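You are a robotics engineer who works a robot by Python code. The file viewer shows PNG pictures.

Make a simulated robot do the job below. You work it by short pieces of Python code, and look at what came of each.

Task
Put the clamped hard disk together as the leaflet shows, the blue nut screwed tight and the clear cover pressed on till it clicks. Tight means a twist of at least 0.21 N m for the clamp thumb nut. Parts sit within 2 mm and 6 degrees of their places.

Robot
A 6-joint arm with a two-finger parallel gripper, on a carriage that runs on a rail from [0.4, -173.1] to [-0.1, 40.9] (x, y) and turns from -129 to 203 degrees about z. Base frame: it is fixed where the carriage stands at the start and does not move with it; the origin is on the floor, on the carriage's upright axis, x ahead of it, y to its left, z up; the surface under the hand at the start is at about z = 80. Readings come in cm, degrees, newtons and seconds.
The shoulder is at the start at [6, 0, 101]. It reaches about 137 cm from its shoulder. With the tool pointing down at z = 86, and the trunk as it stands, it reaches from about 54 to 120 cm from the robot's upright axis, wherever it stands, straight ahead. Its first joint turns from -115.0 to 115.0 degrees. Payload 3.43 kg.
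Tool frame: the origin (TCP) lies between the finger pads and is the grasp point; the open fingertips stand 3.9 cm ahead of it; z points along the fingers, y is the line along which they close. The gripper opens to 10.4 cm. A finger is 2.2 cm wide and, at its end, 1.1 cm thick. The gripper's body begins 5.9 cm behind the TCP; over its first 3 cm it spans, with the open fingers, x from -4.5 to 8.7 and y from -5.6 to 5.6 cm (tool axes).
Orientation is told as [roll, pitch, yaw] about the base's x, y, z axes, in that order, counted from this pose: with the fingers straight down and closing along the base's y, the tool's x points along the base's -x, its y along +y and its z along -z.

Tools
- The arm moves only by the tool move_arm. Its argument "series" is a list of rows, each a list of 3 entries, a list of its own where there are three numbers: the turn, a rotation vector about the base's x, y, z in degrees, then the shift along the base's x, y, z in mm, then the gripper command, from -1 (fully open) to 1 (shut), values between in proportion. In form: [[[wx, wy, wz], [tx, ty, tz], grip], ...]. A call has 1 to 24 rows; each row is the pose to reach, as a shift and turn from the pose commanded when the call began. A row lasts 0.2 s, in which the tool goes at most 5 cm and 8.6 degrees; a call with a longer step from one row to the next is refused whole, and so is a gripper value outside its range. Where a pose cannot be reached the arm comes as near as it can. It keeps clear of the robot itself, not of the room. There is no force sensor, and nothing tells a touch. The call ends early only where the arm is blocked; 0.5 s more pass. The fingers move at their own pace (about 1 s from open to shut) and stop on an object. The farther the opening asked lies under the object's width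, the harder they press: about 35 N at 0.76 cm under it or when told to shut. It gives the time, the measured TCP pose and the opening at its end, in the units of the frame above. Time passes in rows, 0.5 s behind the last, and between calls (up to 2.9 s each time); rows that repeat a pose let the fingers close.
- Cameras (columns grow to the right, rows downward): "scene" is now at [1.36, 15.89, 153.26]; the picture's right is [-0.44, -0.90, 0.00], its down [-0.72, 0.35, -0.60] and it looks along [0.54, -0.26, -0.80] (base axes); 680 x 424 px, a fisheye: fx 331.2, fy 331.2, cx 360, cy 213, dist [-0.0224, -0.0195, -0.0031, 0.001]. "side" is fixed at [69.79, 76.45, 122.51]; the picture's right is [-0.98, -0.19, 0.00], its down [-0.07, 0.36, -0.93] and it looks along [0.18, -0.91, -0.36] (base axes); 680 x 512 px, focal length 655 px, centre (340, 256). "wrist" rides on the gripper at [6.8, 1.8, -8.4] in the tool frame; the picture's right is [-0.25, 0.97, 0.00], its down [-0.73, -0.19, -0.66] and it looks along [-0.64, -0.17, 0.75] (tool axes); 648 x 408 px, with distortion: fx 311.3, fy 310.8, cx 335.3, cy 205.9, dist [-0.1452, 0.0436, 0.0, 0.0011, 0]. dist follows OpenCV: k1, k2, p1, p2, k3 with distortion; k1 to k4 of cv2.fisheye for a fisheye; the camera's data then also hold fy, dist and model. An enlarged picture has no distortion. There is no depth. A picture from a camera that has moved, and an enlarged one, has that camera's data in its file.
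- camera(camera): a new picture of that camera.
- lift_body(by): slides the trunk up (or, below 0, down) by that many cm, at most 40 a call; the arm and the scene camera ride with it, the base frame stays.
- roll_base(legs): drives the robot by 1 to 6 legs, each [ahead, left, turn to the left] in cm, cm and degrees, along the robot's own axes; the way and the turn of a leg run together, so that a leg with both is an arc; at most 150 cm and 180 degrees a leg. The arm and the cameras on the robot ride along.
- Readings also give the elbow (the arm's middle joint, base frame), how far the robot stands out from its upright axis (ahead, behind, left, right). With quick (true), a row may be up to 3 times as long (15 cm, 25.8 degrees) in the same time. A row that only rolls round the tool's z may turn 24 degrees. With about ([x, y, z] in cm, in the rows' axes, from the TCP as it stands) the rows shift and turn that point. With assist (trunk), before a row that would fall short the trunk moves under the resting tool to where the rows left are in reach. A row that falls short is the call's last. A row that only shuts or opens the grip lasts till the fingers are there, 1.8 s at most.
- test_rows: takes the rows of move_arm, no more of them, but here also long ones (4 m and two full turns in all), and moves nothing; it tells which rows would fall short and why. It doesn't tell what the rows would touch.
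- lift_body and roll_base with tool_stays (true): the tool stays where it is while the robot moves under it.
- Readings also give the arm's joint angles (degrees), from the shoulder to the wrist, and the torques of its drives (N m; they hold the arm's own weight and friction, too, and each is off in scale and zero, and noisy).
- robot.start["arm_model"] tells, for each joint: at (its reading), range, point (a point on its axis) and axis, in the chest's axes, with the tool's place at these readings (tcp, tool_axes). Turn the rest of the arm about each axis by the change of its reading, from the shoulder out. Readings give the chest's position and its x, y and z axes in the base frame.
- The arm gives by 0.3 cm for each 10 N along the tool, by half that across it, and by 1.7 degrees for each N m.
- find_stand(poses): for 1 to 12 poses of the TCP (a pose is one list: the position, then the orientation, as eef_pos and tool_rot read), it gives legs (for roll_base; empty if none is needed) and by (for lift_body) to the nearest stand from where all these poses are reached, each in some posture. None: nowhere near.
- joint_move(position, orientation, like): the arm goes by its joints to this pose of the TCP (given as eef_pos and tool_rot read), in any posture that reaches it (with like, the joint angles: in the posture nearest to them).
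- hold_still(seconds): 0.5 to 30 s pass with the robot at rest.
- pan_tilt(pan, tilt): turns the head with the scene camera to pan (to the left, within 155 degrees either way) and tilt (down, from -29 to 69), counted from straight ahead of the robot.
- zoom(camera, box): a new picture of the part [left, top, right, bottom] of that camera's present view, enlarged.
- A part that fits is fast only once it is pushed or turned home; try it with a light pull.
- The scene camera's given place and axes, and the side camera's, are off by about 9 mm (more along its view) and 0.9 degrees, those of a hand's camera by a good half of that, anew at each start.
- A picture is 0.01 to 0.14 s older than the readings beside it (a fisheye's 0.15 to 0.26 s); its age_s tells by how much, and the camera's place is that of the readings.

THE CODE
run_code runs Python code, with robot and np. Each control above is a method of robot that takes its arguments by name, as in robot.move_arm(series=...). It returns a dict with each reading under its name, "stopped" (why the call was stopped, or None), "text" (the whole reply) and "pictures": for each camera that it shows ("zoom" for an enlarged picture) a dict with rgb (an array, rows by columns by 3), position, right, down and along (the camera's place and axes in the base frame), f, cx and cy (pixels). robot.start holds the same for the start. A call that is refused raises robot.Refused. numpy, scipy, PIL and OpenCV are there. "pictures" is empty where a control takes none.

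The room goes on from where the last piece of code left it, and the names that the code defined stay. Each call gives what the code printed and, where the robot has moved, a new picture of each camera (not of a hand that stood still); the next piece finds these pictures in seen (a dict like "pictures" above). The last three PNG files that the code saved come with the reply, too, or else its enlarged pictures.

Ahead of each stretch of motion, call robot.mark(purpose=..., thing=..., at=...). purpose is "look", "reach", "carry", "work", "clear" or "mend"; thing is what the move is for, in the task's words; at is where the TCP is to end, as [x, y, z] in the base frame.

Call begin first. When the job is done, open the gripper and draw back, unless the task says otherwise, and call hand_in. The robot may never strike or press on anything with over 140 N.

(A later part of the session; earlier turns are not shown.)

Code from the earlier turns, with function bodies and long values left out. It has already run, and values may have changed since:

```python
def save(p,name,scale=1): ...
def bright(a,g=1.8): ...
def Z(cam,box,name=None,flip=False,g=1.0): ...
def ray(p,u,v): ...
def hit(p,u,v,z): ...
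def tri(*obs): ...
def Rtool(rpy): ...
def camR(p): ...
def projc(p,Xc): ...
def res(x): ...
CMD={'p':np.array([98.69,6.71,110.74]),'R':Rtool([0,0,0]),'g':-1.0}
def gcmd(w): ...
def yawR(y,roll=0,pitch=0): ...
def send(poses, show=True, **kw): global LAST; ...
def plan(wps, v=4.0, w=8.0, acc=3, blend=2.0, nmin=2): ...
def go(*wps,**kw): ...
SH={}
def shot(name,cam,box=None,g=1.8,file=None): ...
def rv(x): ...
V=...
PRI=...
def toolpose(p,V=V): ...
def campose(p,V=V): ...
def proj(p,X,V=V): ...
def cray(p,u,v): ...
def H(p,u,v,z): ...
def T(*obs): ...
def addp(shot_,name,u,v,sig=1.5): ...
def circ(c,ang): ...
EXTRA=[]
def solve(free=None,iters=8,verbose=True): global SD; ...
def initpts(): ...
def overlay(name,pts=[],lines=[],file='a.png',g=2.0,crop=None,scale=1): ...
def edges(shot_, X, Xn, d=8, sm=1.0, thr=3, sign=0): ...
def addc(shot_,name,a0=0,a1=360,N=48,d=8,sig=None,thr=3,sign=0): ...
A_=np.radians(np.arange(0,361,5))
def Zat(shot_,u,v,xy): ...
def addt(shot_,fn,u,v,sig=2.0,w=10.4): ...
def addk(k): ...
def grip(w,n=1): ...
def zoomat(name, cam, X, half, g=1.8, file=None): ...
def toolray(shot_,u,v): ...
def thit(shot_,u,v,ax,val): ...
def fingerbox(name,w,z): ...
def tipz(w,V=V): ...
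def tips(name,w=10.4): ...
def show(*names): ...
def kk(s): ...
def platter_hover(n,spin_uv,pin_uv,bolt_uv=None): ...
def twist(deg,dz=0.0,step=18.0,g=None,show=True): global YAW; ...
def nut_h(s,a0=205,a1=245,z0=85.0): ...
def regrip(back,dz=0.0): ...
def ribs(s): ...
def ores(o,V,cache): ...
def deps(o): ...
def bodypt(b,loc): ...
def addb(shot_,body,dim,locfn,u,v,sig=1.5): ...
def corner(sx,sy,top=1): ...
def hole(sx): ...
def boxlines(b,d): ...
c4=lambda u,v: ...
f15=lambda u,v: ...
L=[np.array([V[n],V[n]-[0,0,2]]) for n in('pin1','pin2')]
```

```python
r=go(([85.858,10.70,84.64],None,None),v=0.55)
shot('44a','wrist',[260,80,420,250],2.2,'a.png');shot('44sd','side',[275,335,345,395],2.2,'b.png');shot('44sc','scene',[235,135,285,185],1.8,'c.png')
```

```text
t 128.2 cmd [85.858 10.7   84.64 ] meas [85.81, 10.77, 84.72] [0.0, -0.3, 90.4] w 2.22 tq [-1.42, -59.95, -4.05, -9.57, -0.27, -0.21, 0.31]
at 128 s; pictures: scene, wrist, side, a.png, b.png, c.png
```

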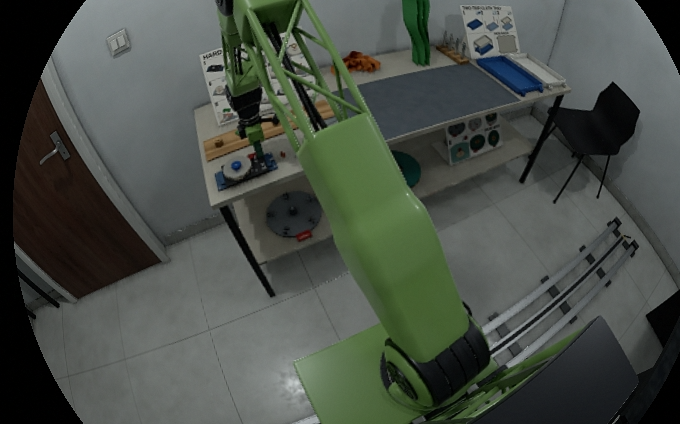

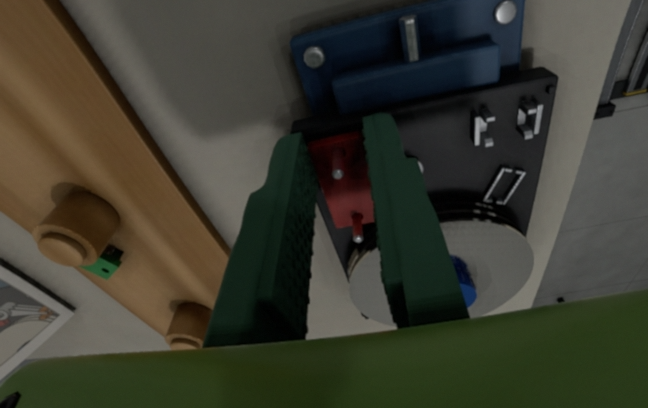

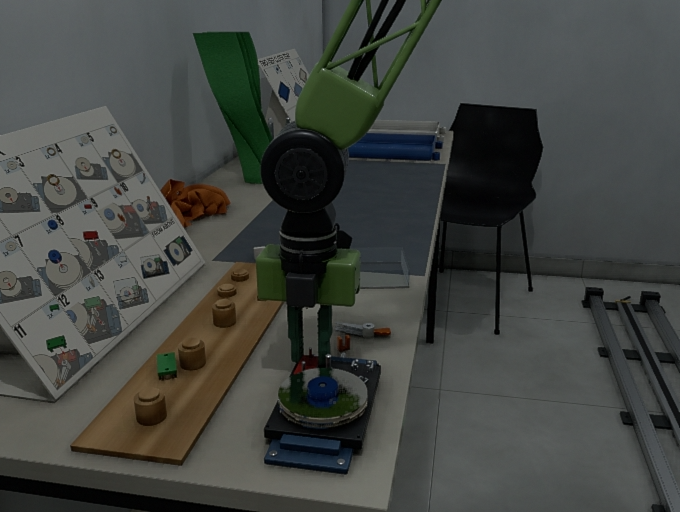

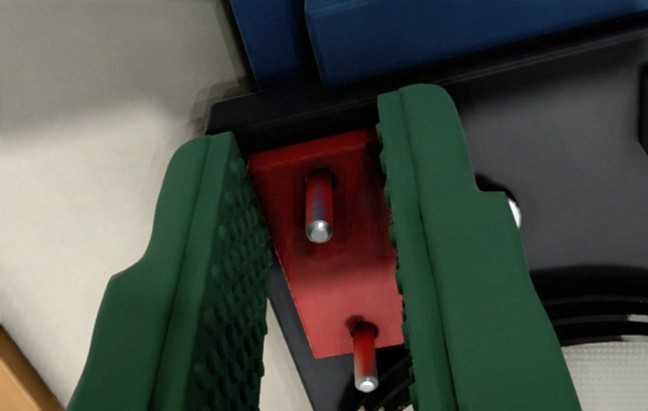

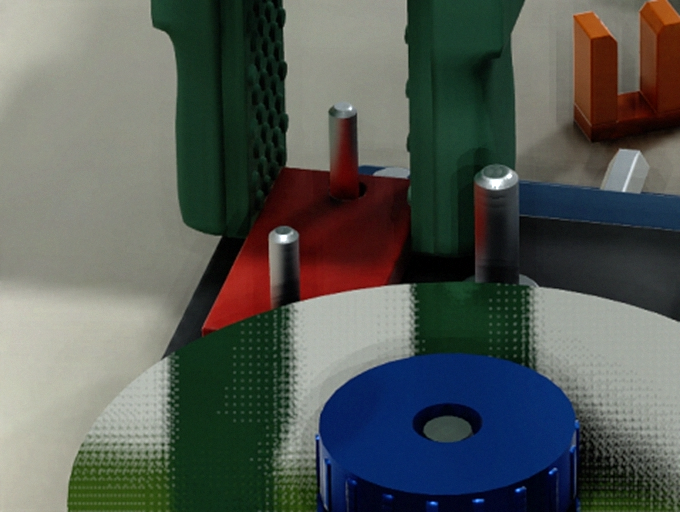

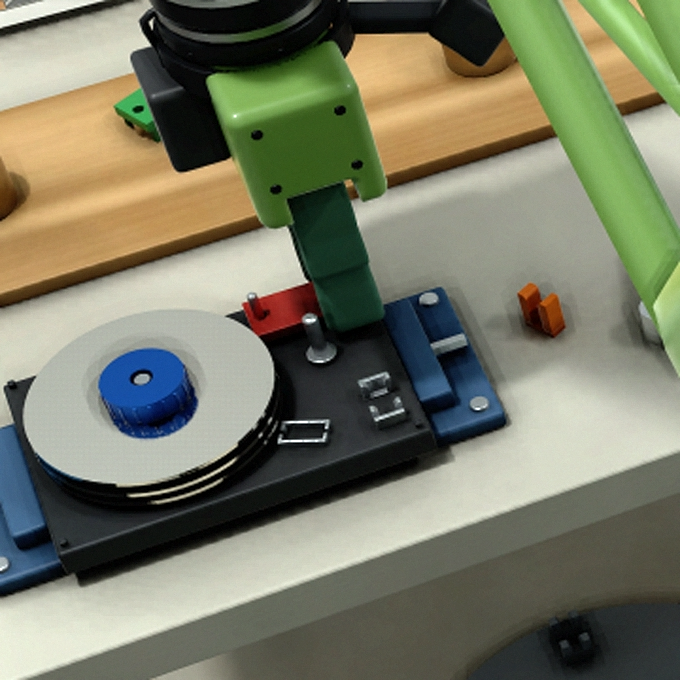

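```python
robot.mark(purpose='clear',thing='red magnet plate',at=[85.86,10.7,87.5])
c=CMD['p'].copy()
send([(c+[0,0,0.08],CMD['R'],gcmd(2.65))]*2,show=False)
V['ramp']=np.array([83.22,3.645,81.94,31.5]);V['rampD']=np.array([1.49,0.65,1.9])
gp=bodypt(V['ramp'],[-0.33,0,0])[0]
robot.mark(purpose='reach',thing='orange ramp',at=[gp[0],gp[1],83.1])
r=go(([c[0],c[1],88.2],None,None),([gp[0],gp[1],87.8],yawR(31.5),gcmd(1.8)),([gp[0],gp[1],85.0],None,None),v=2.5,w=8.3,blend=1.0)
shot('45w','wrist');shot('45a','wrist',[280,80,400,190],2.0,'a.png');shot('45sd','side',[290,310,380,385],2.2,'b.png');shot('45b','wrist',[420,40,648,260],2,'c.png')
```

```text
t 132.1 cmd [82.939  3.473 85.   ] meas [82.95, 3.57, 85.0] [0.0, 0.1, 31.3] w 1.77 tq [-4.49, -59.48, -3.71, -10.67, 0.21, -0.82, 0.14]
at 132 s; pictures: scene, wrist, side, a.png, b.png, c.png
```

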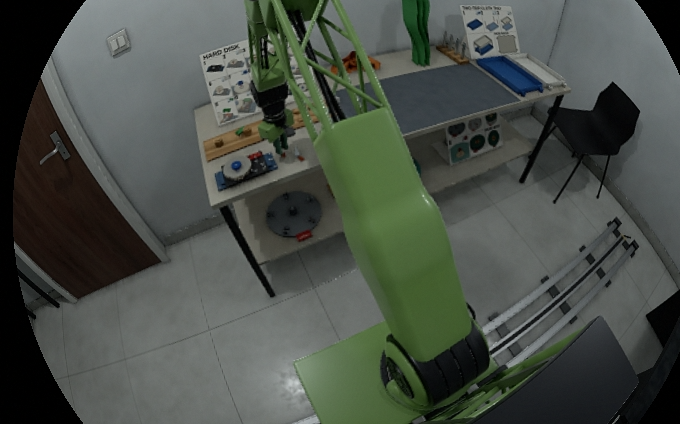

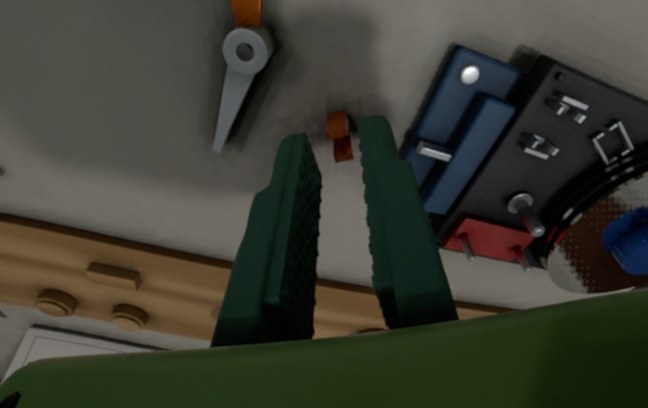

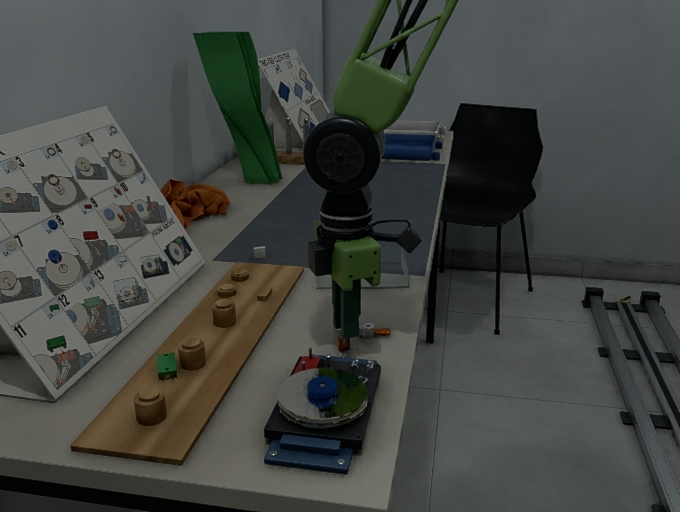

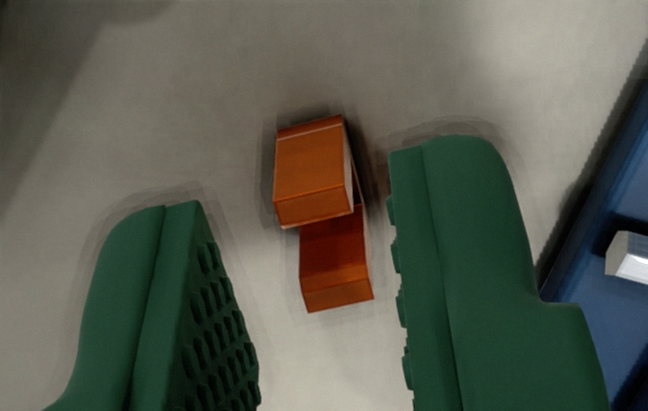

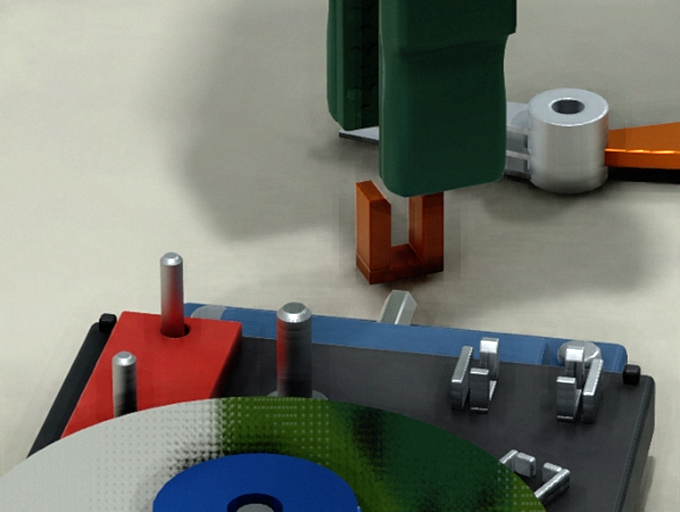

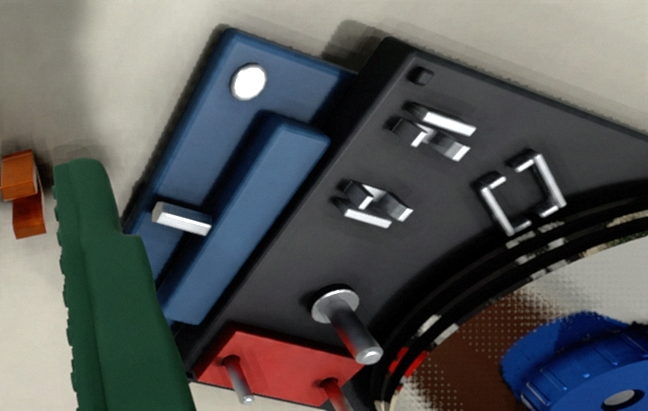

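```python
shot('45c','wrist',[170,0,320,165],2,'b.png')
for fn,uv in((corner(-1,-1,0),(277,130)),(corner(-1,1,0),(342,114)),(corner(-1,-1),(273,203)),(corner(-1,1),(345,184)),(corner(1,-1),(307,313)),(corner(1,1),(374,298))): addb('45a','ramp','rampD',fn,*uv,1.5)
for fn,uv in((corner(1,-1),(322,30)),(corner(1,1),(336,49)),(corner(1,-1,0),(323,115)),(corner(1,1,0),(336,131)),(corner(-1,1,0),(410,117)),(corner(-1,-1),(395,16)),(corner(-1,1),(410,35))): addb('sd_end','ramp','rampD',fn,*uv,1.5)
addb('26c','ramp','rampD',corner(1,1,0),*f15(733,297),2);addb('26c','ramp','rampD',corner(-1,1,0),*f15(598,227),2);addb('26c','ramp','rampD',corner(-1,1),*f15(493,320),2);addb('26c','ramp','rampD',corner(-1,-1),*f15(474,358),2)
addp('45b','boltMM',249,82,1.5);addp('45b','pivot',370,356,1.5);addp('45b','pin2',249,400,1.5)
addt('45a',(1,-1),198,199,2,1.77);addt('45a',(1,1),388,152,2,1.77)
solve(verbose=False);show('ramp','rampD',kk('45a'),'fing')
print('red top',Zat('45sd',173,330,V['pin2']),H('45sd',123,311,82.44),H('45sd',242,322,82.44))
print(toolpose(SH['45a'])[1],bodypt(V['ramp'],[-0.33,0,0]))
overlay('45a',[tips('45a',1.77)],boxlines(V['ramp'],V['rampD']),file='a.png')
```

```text
ramp [83.226  3.581 81.812 31.213] [0.021 0.033 0.032 0.477]
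rampD [1.482 0.798 1.788] [0.014 0.013 0.019]
k72 [ 0.012 -0.007 -0.177  0.02  -0.054 -0.04 ] [0.136 0.143 0.168 0.028 0.038 0.038]
fing [5.282 1.06  3.911 0.183] [0.007 0.01  0.024 0.003]
red top [85.892 10.774 82.532] [86.953 10.15  82.44 ] [84.801 10.128 82.44 ]
[82.959  3.418 84.96 ] [[82.944  3.41  81.812]]
at 132 s; pictures: b.png, a.png
```

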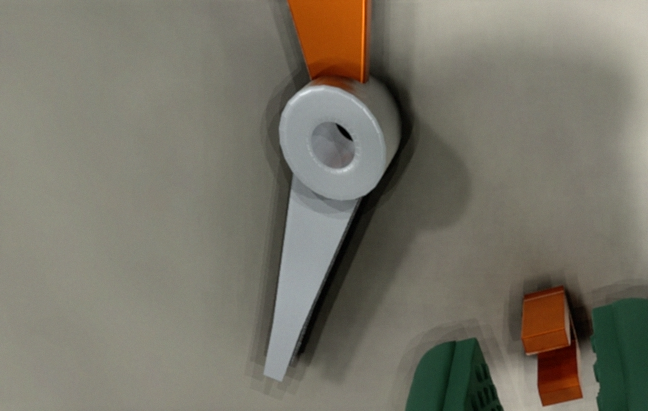

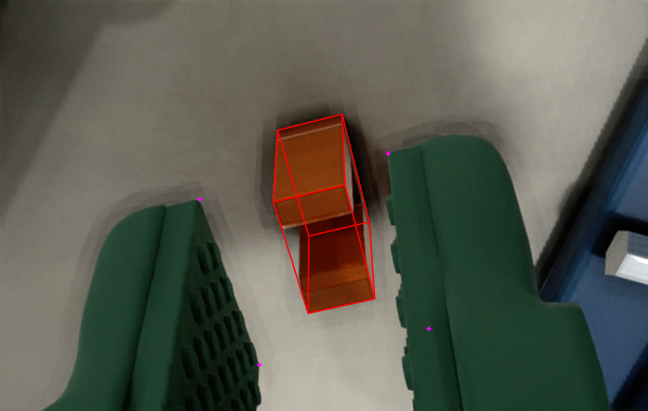

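```python
shot('45r','wrist',[430,195,560,280],2.5,'a.png');shot('45rs','side',[290,345,335,378],2.5,'b.png')
print('base at pins',Zat('sd_end',93,303,V['pin1']),Zat('sd_end',140,202,V['pin2']))
print(T(('45b',227,323),('45sd',242,322)))
print(T(('45b',391,36),('45sd',654,378)))
```

```text
base at pins [85.897 14.166 82.039] [85.897 10.775 82.02 ]
(array([84.789,  9.99 , 82.326]), [0.05348081668555713, 0.053480816685533554])
(array([77.523,  9.384, 81.677]), [0.05378097034640656, 0.05378097034642326])
at 132 s; pictures: a.png, b.png
```

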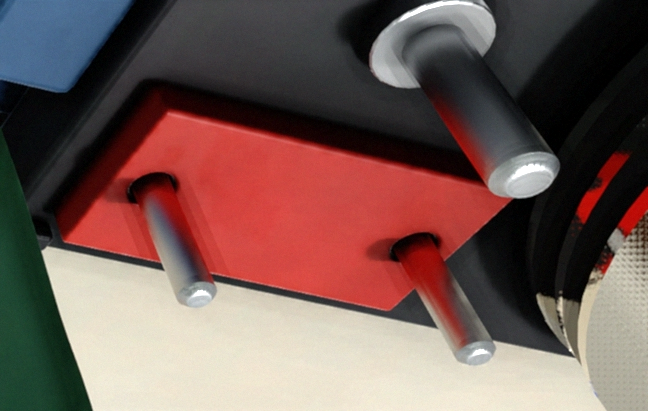

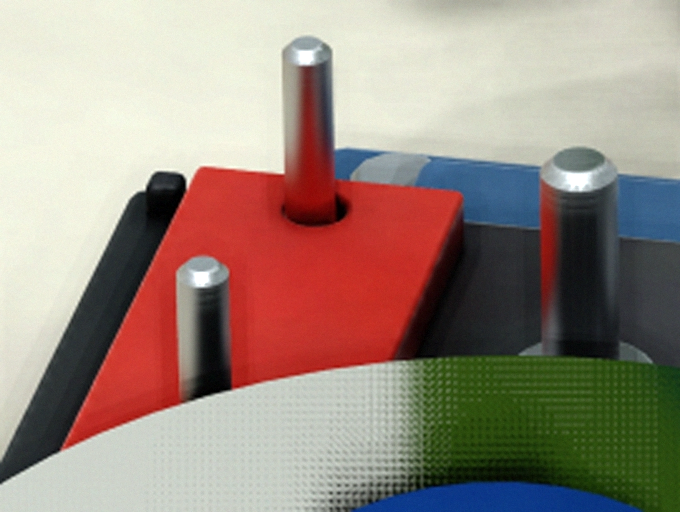

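```python
V['red2']=np.array([85.87,12.45,82.46,90.])
for fn,uv in((corner(-1,1),(166,109)),(corner(-1,-1),(62,242)),(corner(1,-1),(391,310)),(corner(-1,1,0),(155,84))): addb('45r','red2','redD',fn,*uv,2)
for fn,uv in((corner(-1,1),(463,191)),(corner(-1,-1),(200,166)),(hole(-1),(314,209)),(corner(-1,1,0),(464,247))): addb('45rs','red2','redD',fn,*uv,3)
addp('45r','pivot',529,181,2);addp('45r','pin1',479,357,2);addp('45r','pin2',200,298,2)
solve(verbose=False);show('red2','redD',kk('45a'))
gp=bodypt(V['ramp'],[-0.33,0,0])[0]-V[kk('45a')][3:]
robot.mark(purpose='reach',thing='orange ramp',at=[gp[0],gp[1],83.05])
ps=plan([([gp[0],gp[1],83.07],None,gcmd(1.35))],v=1.2)
ps+=[(np.array([gp[0],gp[1],83.05]),ps[-1][1],gcmd(0.1))]*3
r=send(ps)
shot('46a','wrist',[280,90,400,200],2,'c.png')
if 0.5<r['gripper_width']<0.95:
    tp=bodypt(V['sock'],[-0.33,0,0])[0]
    robot.mark(purpose='carry',thing='orange ramp',at=[tp[0],tp[1],85.05])
    r=go(([gp[0],gp[1],88.2],None,None),([tp[0],tp[1],88.2],yawR(65.9),None),([tp[0],tp[1],85.75],None,None),v=2.6,blend=1.0)
    shot('47w','wrist');shot('47a','wrist',[280,70,400,190],2.2,'a.png');shot('47sd','side',[330,345,390,400],2.2,'b.png')
```

```text
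red2 [85.847 12.427 82.49  90.445] [0.021 0.023 0.028 0.347]
redD [4.373 2.168 0.449 3.4  ] [0.017 0.013 0.016 0.016]
k72 [-0.04   0.011 -0.136  0.026 -0.048 -0.058] [0.124 0.136 0.126 0.027 0.034 0.034]
t 134.0 cmd [82.914  3.458 83.05 ] meas [82.79, 3.54, 83.12] [-0.1, 0.0, 31.3] w 0.77 tq [-3.5, -59.86, -4.56, -9.8, 0.1, -0.81, 0.18]
t 136.4 cmd [79.178 13.987 85.75 ] meas [79.17, 14.03, 85.67] [0.0, 0.1, 66.0] w 0.77 tq [-3.58, -59.2, -4.3, -10.54, 0.21, -0.69, 0.15]
at 136 s; pictures: scene, wrist, side, c.png, a.png, b.png
```

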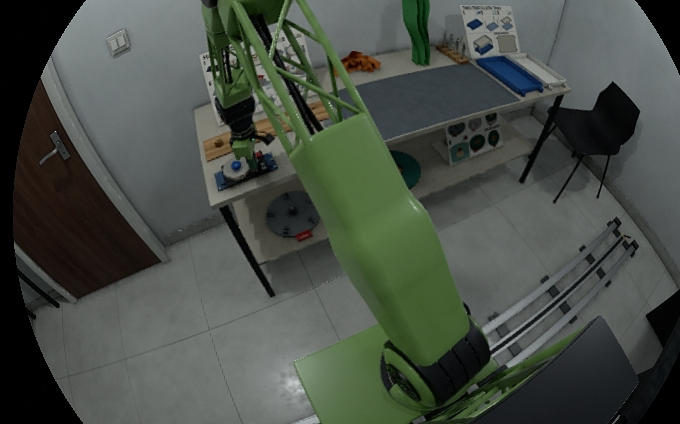

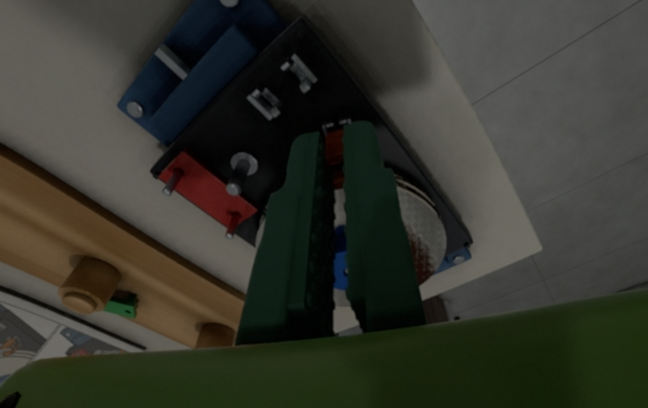

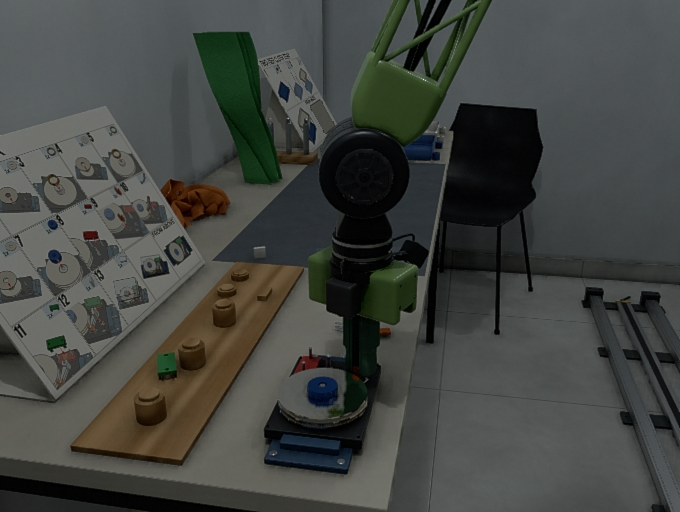

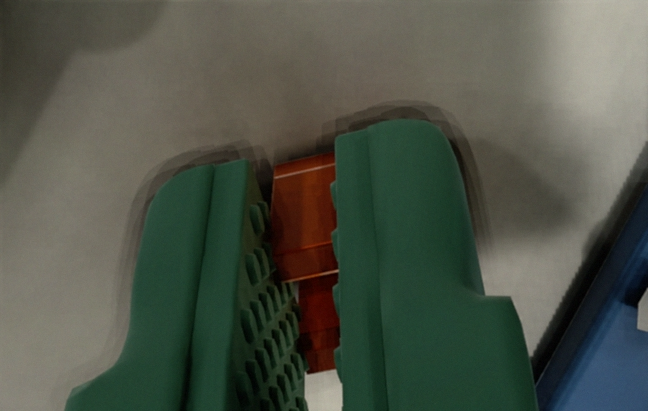

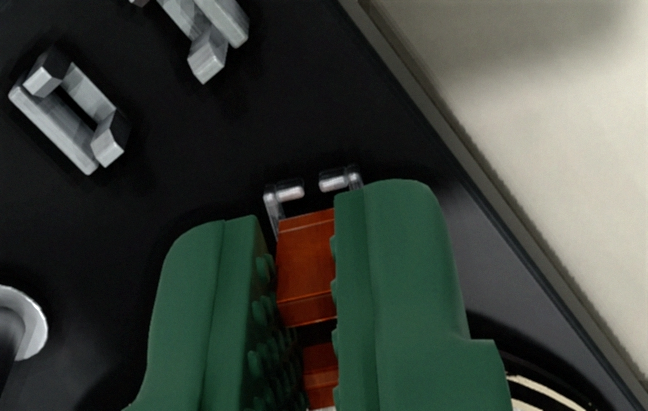

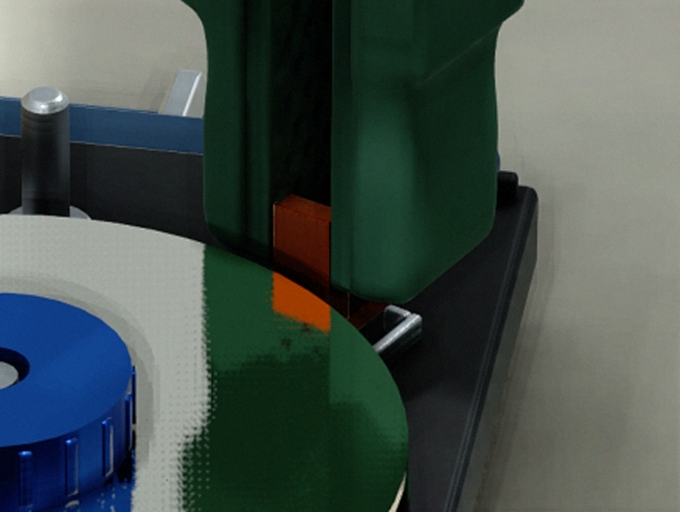

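```python
shot('47b','wrist',[110,80,290,250],2.2,'b.png');shot('47c','wrist',[310,110,365,150],3,'c.png');shot('47sc','scene',[240,150,270,185],2,'a.png');shot('47g','wrist',[50,250,160,330]);shot('47k','wrist',[235,45,335,130])
print(proj('47b',[V['pivot'],V['pin1'],V['pin2'],V['boltMP']]))
```

```text
[[418.206 274.187]
 [408.093 377.535]
 [258.637 278.873]
 [169.298  81.318]]
at 136 s; pictures: b.png, c.png, a.png
```

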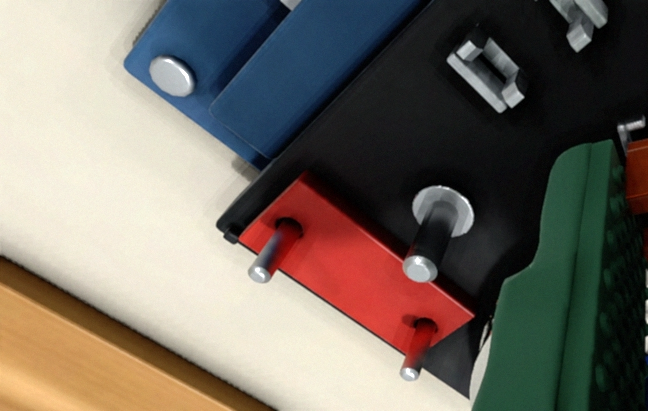

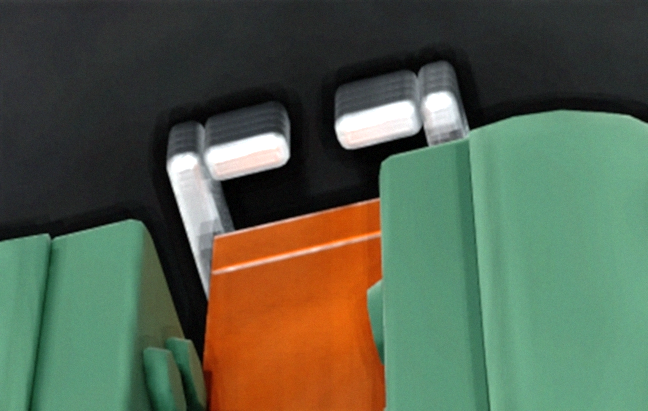

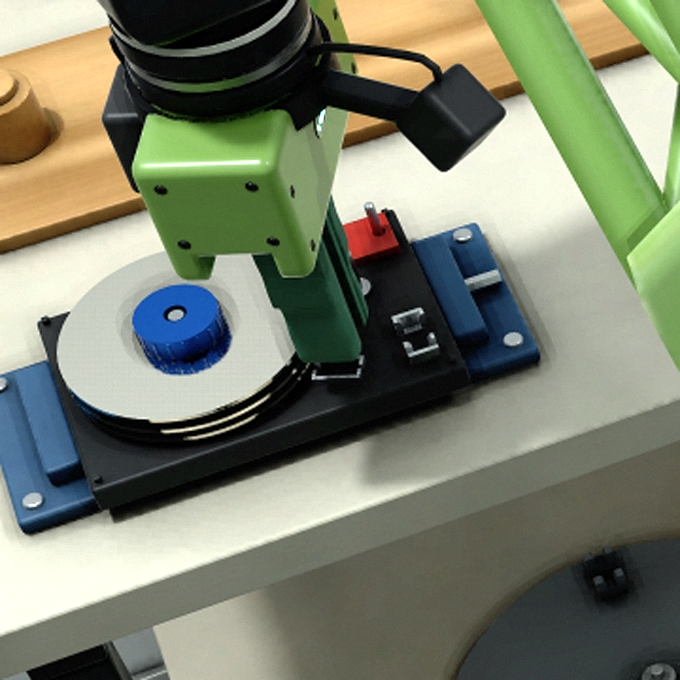

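```python
addp('47b','pivot',420,271,1.5);addp('47b','pin1',409,375,1.5);addp('47b','pin2',259,276,1.5);addp('47b','boltMP',171,77,1.5)
addb('47c','sock','sockD',corner(-1,-1),164,160,3);addb('47c','sock','sockD',corner(-1,1),456,92,3)
V['ramp47']=np.r_[V['sock'][:2],84.55,65.9];PRI['ramp47']=(V['ramp47'].copy(),np.array([1,1,.1,.5]))
addb('47c','ramp47','rampD',corner(-1,-1,0),214,237,2);addb('47a','ramp47','rampD',corner(-1,-1),276,302,2);addb('47sd','ramp47','rampD',corner(1,-1),274,203,1.5)
addb('47sd','sock','sockD',corner(-1,1),423,315,2.5)
solve(verbose=False);show(kk('47a'),'ramp47','sock','sockD')
print(V['ramp47']-V['sock'],toolpose(SH['47a'])[1])
drop=V['ramp47'].copy();drop[2]=V['sock'][2]+V['rampD'][2]
overlay('47c',[],boxlines(V['sock'],V['sockD'])[:1]+boxlines(V['ramp47'],V['rampD'])+[boxlines(drop,V['rampD'])[1]],file='a.png',g=2.5)
overlay('47sd',[],boxlines(V['sock'],V['sockD'])[:1]+boxlines(V['ramp47'],V['rampD']),file='b.png',g=2.5)
```

```text
k74 [-0.009 -0.017  0.165  0.057  0.007  0.009] [0.138 0.138 0.16  0.022 0.025 0.032]
ramp47 [79.351 14.292 84.433 65.716] [0.02  0.023 0.031 0.451]
sock [79.309 14.294 82.331 65.646] [0.017 0.02  0.03  0.356]
sockD [1.883 1.165 0.25 ] [0.014 0.011 0.05 ]
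[ 0.042 -0.002  2.101  0.07 ] [79.235 13.995 85.759]
at 136 s; pictures: a.png, b.png
```

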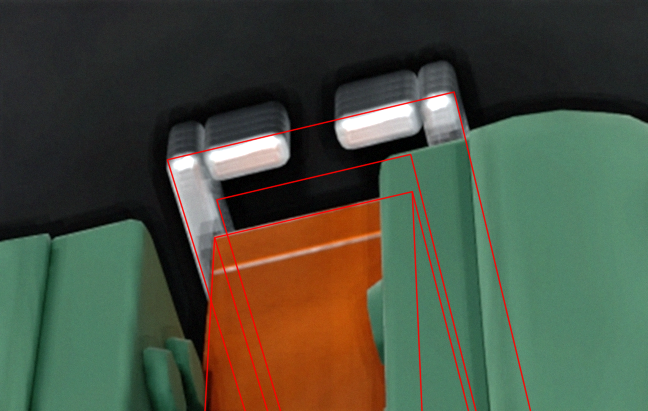

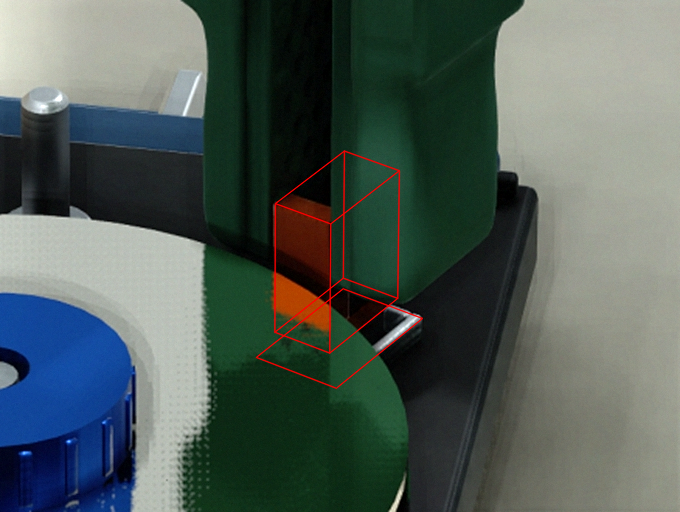

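```python
r=go(([79.138,13.99,85.6],None,None),([79.138,13.99,84.98],None,None),v=0.3,blend=0.1)
shot('48c','wrist',[310,110,365,150],3,'a.png');shot('48sd','side',[330,345,390,400],2.2,'b.png');shot('48b','wrist',[110,80,290,260],2.2,'c.png')
```

```text
t 137.6 cmd [79.138 13.99  84.98 ] meas [79.08, 14.03, 85.03] [-0.1, 0.1, 66.0] w 0.77 tq [-2.98, -56.07, -4.11, -10.16, 0.11, -1.13, 0.17]
at 138 s; pictures: scene, wrist, side, a.png, b.png, c.png
```

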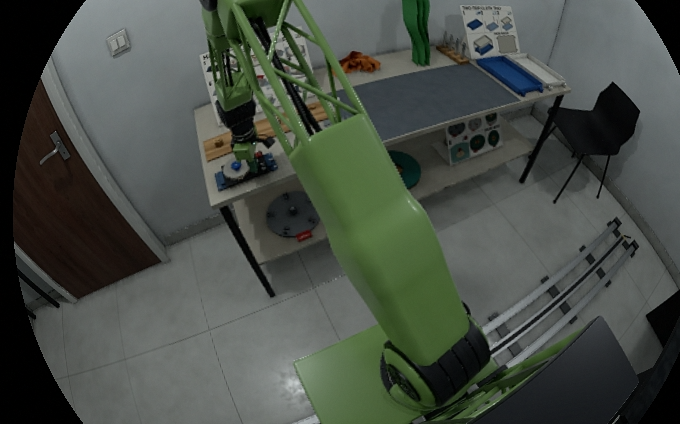

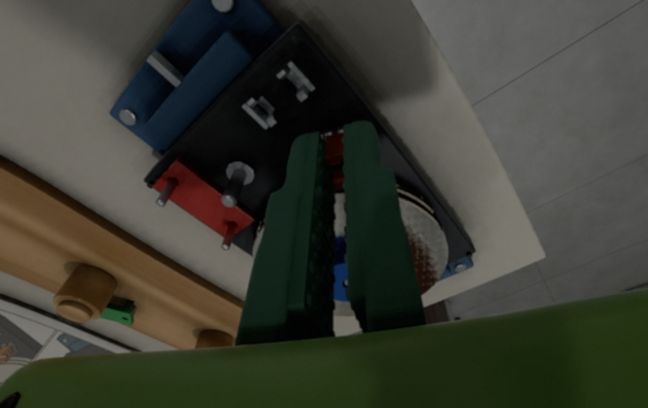

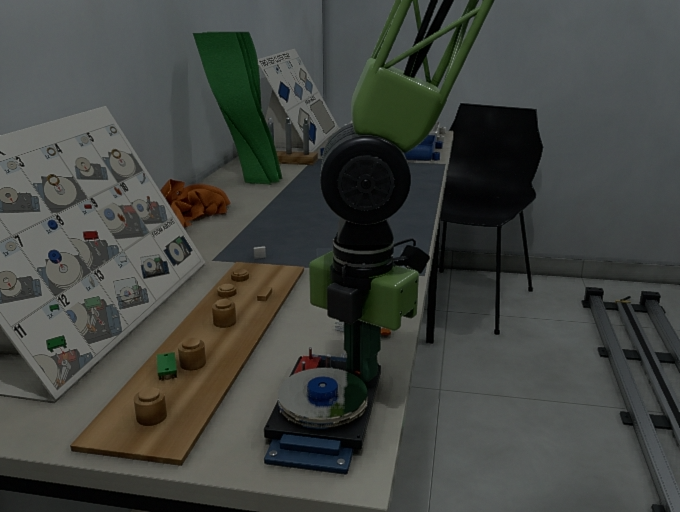

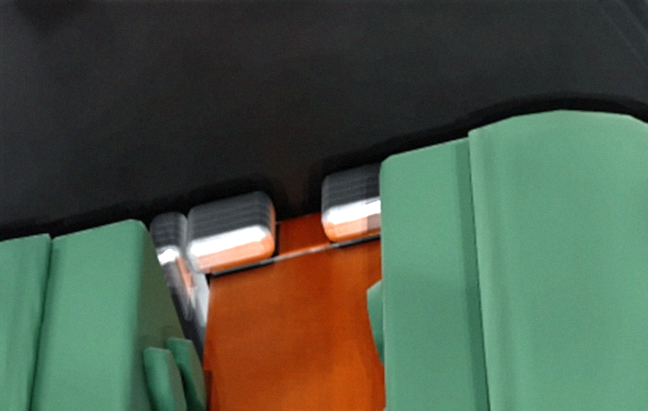

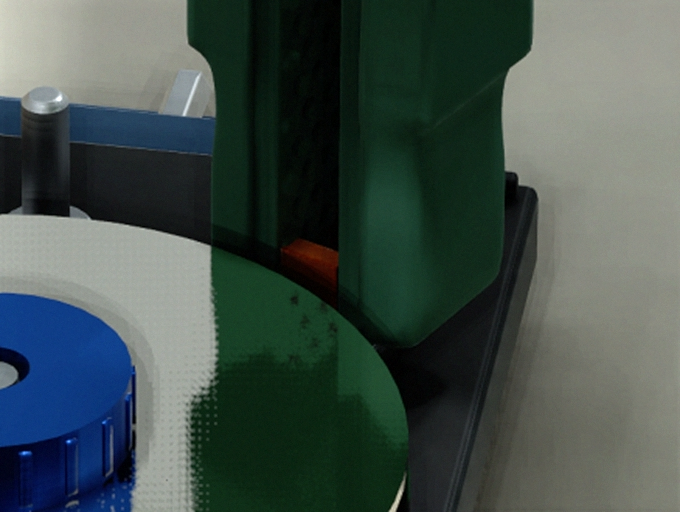

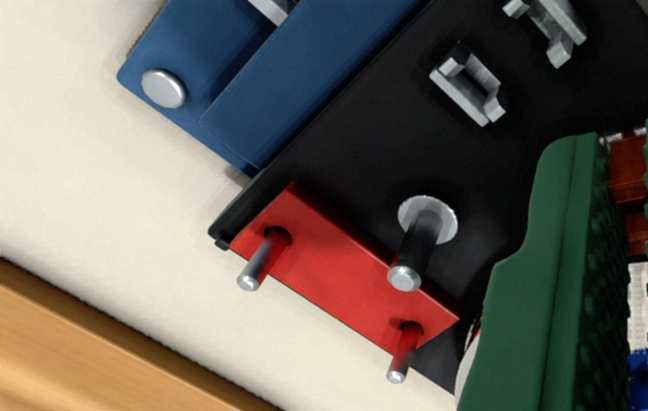

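```python
c=bodypt(V['sock'],[0.74,-0.4,0])[0]
print('ramp top now',Zat('48sd',281,249,c),'before',Zat('47sd',274,203,bodypt(V['ramp47'],[0.74,-0.4,0])[0]))
# actuator: hub top centre, tip of top arm, coil
addp('45c','actH',331,146,1.5);addp('26c','actH',*f15(54,257),2);addp('45sd','actH',567,106,1.5);addp('sd3','actH',488,444,1)
addp('45c','actT',273,379,1.5);addp('26c','actT',*f15(408,544),2);addp('sd3','actT',374,435,1.5)
initpts();solve(verbose=False);show('actH','actT')
d=V['actT']-V['actH'];print(np.degrees(np.arctan2(d[1],d[0])),np.linalg.norm(d[:2]))
V['actO']=np.r_[V['actH'],0.8]
overlay('45c',[V['actH'],V['actT']],[circ(V['actO'],A_),circ(np.r_[V['actH'],0.33],A_)],file='a.png')
for uv in((264,375),(283,381),(292,177),(358,202)): print(H('45c',*uv,V['actT'][2]))
p=shot('48act','side',[330,315,400,345],2.5,'b.png')
p=Z('side',[310,285,410,360])
save(bright(SH['s_sdR']['rgb'],2.2),'c.png')
```

```text
ramp top now [79.944 14.797 83.802] before [80.031 14.804 84.433]
actH [80.671 -0.73  81.534] [0.027 0.051 0.043]
actT [85.421 -1.544 81.124] [0.041 0.055 0.052]
-9.725931306943389 4.818988596285604
[85.382 -1.717 81.124]
[85.415 -1.351 81.124]
[81.448 -1.379 81.124]
[81.535 -0.311 81.124]
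at 138 s; pictures: a.png, b.png, c.png
```

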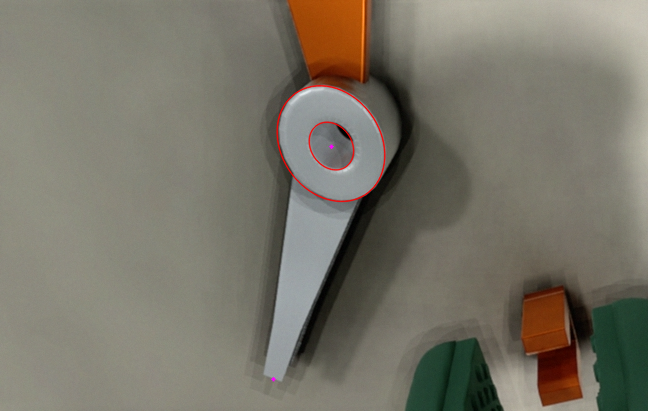

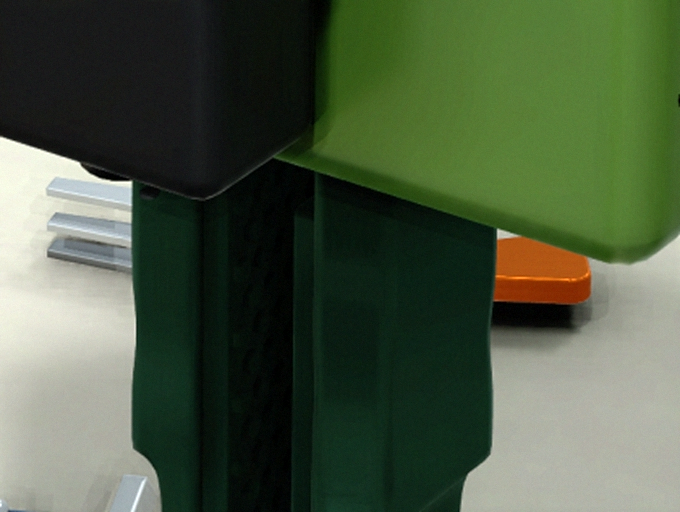

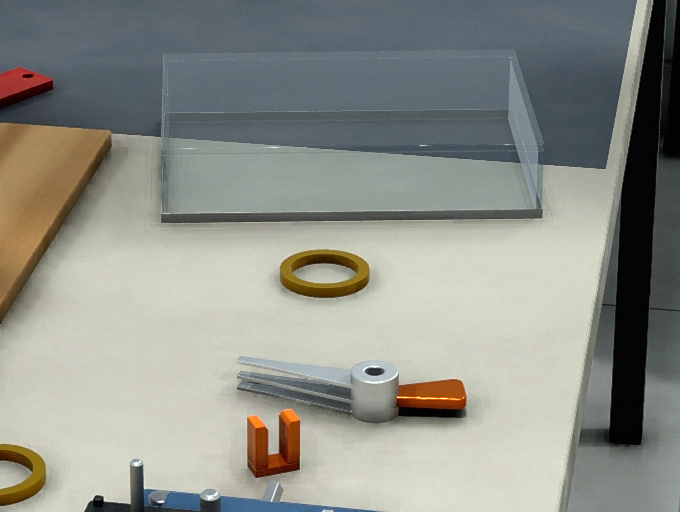

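```python
robot.mark(purpose='clear',thing='orange ramp',at=[79.14,13.99,88.0])
c=CMD['p'].copy()
send([(c+[0,0,0.12],CMD['R'],gcmd(1.3))]*2,show=False)
hd=np.radians(-9.7);gp=V['actH']-0.8*np.array([np.cos(hd),np.sin(hd),0])
robot.mark(purpose='reach',thing='actuator arm',at=[gp[0],gp[1],82.9])
r=go(([c[0],c[1],88.3],None,None),([gp[0],gp[1],87.8],yawR(-9.7),gcmd(2.5)),([gp[0],gp[1],84.8],None,None),v=2.6,w=8.3,blend=1.0)
shot('49w','wrist');shot('49a','wrist',[260,70,420,230],1.8,'a.png');shot('49sd','side',[325,300,405,355],2.2,'b.png');shot('49r','side',[330,350,390,400],2.2,'c.png')
```

```text
t 141.5 cmd [79.882 -0.595 84.8  ] meas [79.89, -0.44, 84.67] [0.1, 0.0, -9.5] w 2.49 tq [-4.12, -58.81, -4.01, -9.92, -0.05, -0.79, 0.29]
at 142 s; pictures: scene, wrist, side, a.png, b.png, c.png
```

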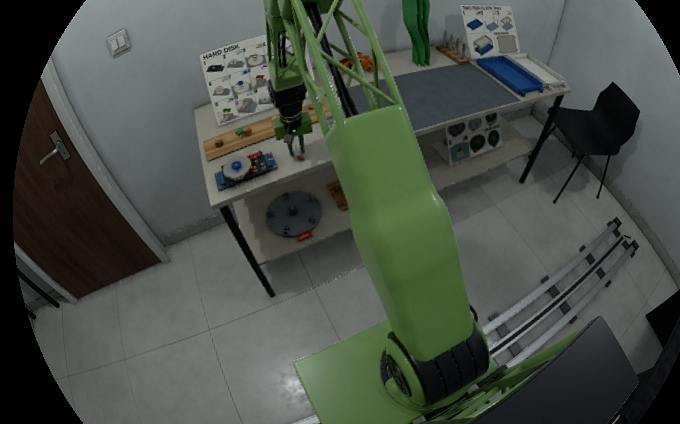

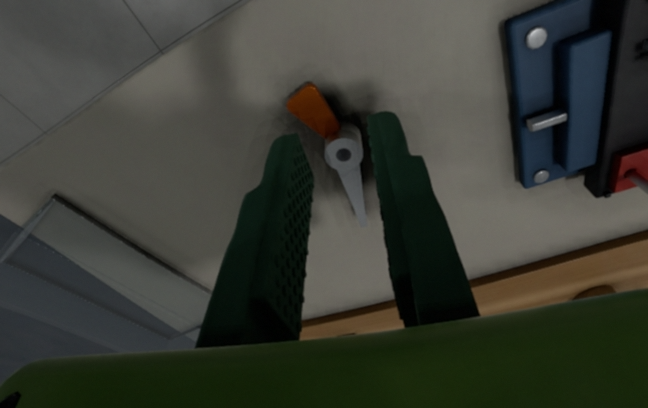

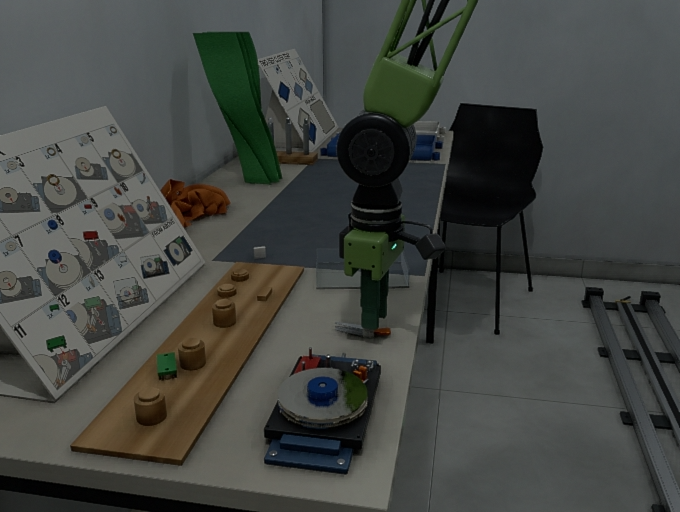

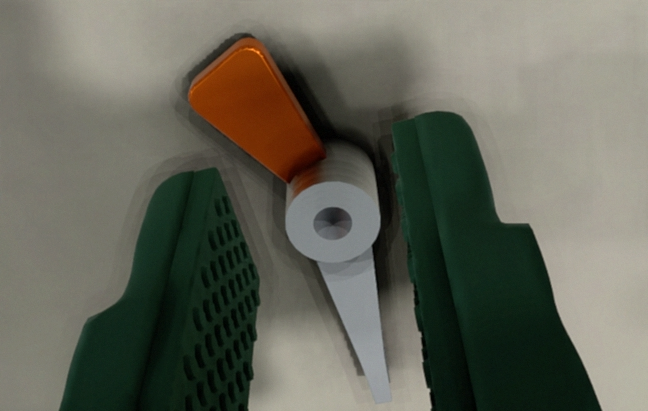

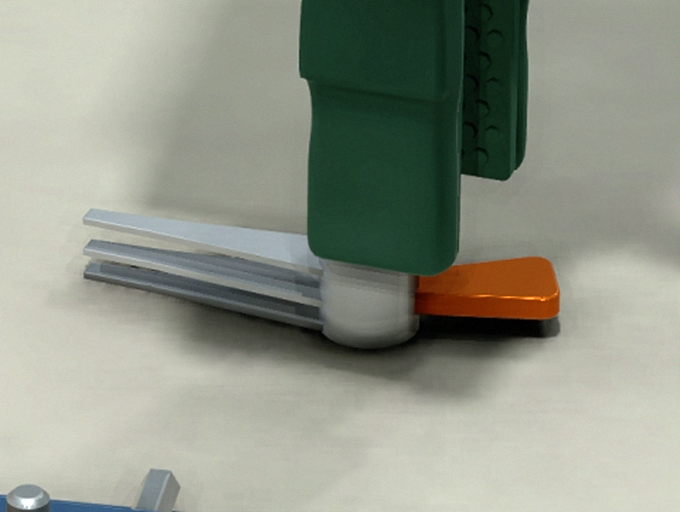

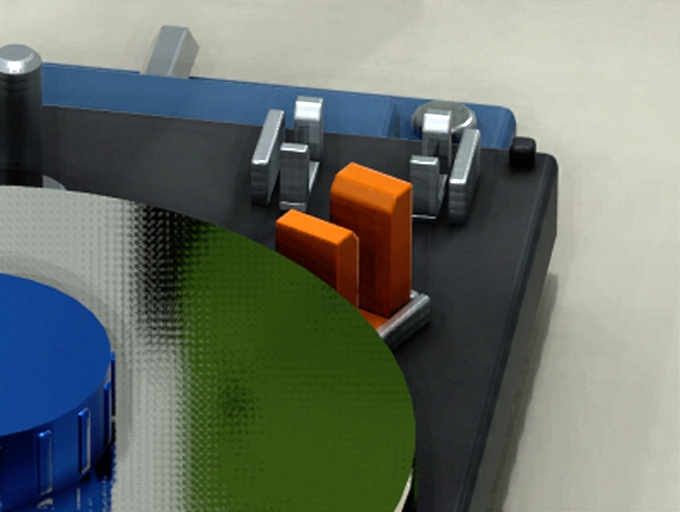

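```python
shot('49b','wrist',[490,0,648,210],2,'b.png');shot('49c','wrist',[0,170,220,345],2.5,'c.png')
addp('49a','actH',332,223,1.2);addp('49a','actT',382,402,1.5);addp('49sd','actT',86,212,2.5)
addp('49w','boltMM',536,38,0.8);addp('49w','boltMP',542,177,0.8)
addt('49sd',(1,-1),507,181,2,2.49)
solve(verbose=False);show('actH','actT',kk('49a'))
d=V['actT']-V['actH'];print(np.degrees(np.arctan2(d[1],d[0])),np.linalg.norm(d[:2]),toolpose(SH['49a'])[1])
print('coil',T(('49a',250,42),('49sd',556,296)),T(('49a',190,92),('49sd',546,258)),T(('49a',325,156),('49sd',417,296)))
for uv in((250,42),(190,92),(325,156),(289,183)): print(H('49a',*uv,80.8))
overlay('49a',[V['actH'],V['actT'],tips('49a',2.49)],[circ(np.r_[V['actH'],0.8],A_)],file='a.png')
```

```text
actH [80.664 -0.718 81.542] [0.025 0.035 0.037]
actT [85.424 -1.575 81.111] [0.033 0.04  0.041]
k77 [ 0.009 -0.008  0.06   0.002  0.017 -0.04 ] [0.139 0.14  0.165 0.027 0.031 0.029]
-10.20960621785857 4.836265334433539 [79.884 -0.578 84.76 ]
coil (array([77.658, -0.741, 80.807]), [0.013822599226935958, 0.01382259922691856]) (array([77.965, -1.97 , 80.81 ]), [0.020371326843374674, 0.02037132684336403]) (array([79.859, -0.476, 80.739]), [0.01192684838244617, 0.011926848382412689])
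[77.646 -0.741 80.8  ]
[77.947 -1.97  80.8  ]
[79.843 -0.466 80.8  ]
[80.052 -1.237 80.8  ]
at 142 s; pictures: b.png, c.png, a.png
```

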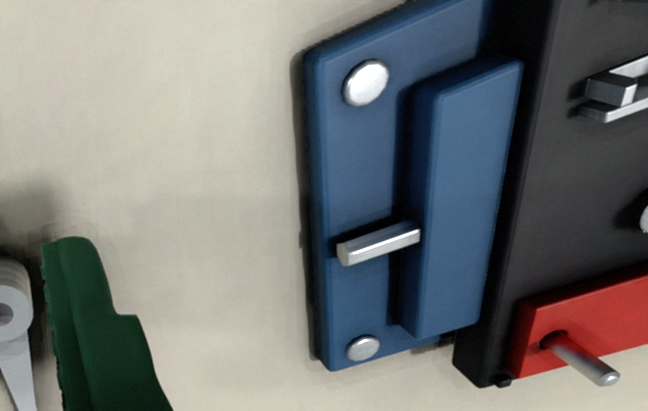

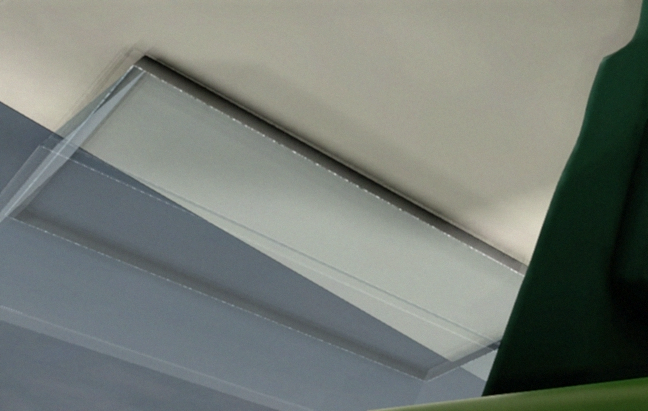

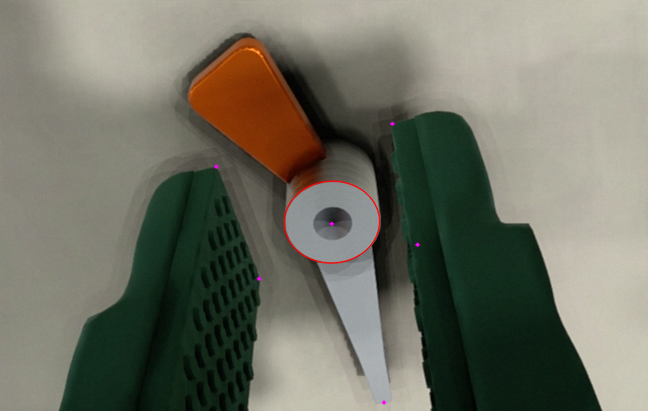

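```python
addp('49b','boltMM',365,82,1.5);addp('49b','boltMP',363,349,1.5);addp('49b','pin2',612,379,1.5)
ps=plan([([79.894,-0.597,83.35],yawR(-10.2),gcmd(2.1))],v=1.0)
ps+=[(np.array([79.894,-0.597,83.28]),ps[-1][1],gcmd(0.85))]*3
r=send(ps)
shot('50a','wrist',[260,90,420,270],1.8,'a.png');shot('50sd','side',[325,300,405,355],2.2,'b.png')
```

```text
t 143.6 cmd [79.894 -0.597 83.28 ] meas [79.73, -0.55, 83.37] [-0.3, 0.0, -9.9] w 1.48 tq [-3.74, -58.69, -3.95, -9.1, 0.0, -0.91, 0.25]
at 144 s; pictures: scene, wrist, side, a.png, b.png
```

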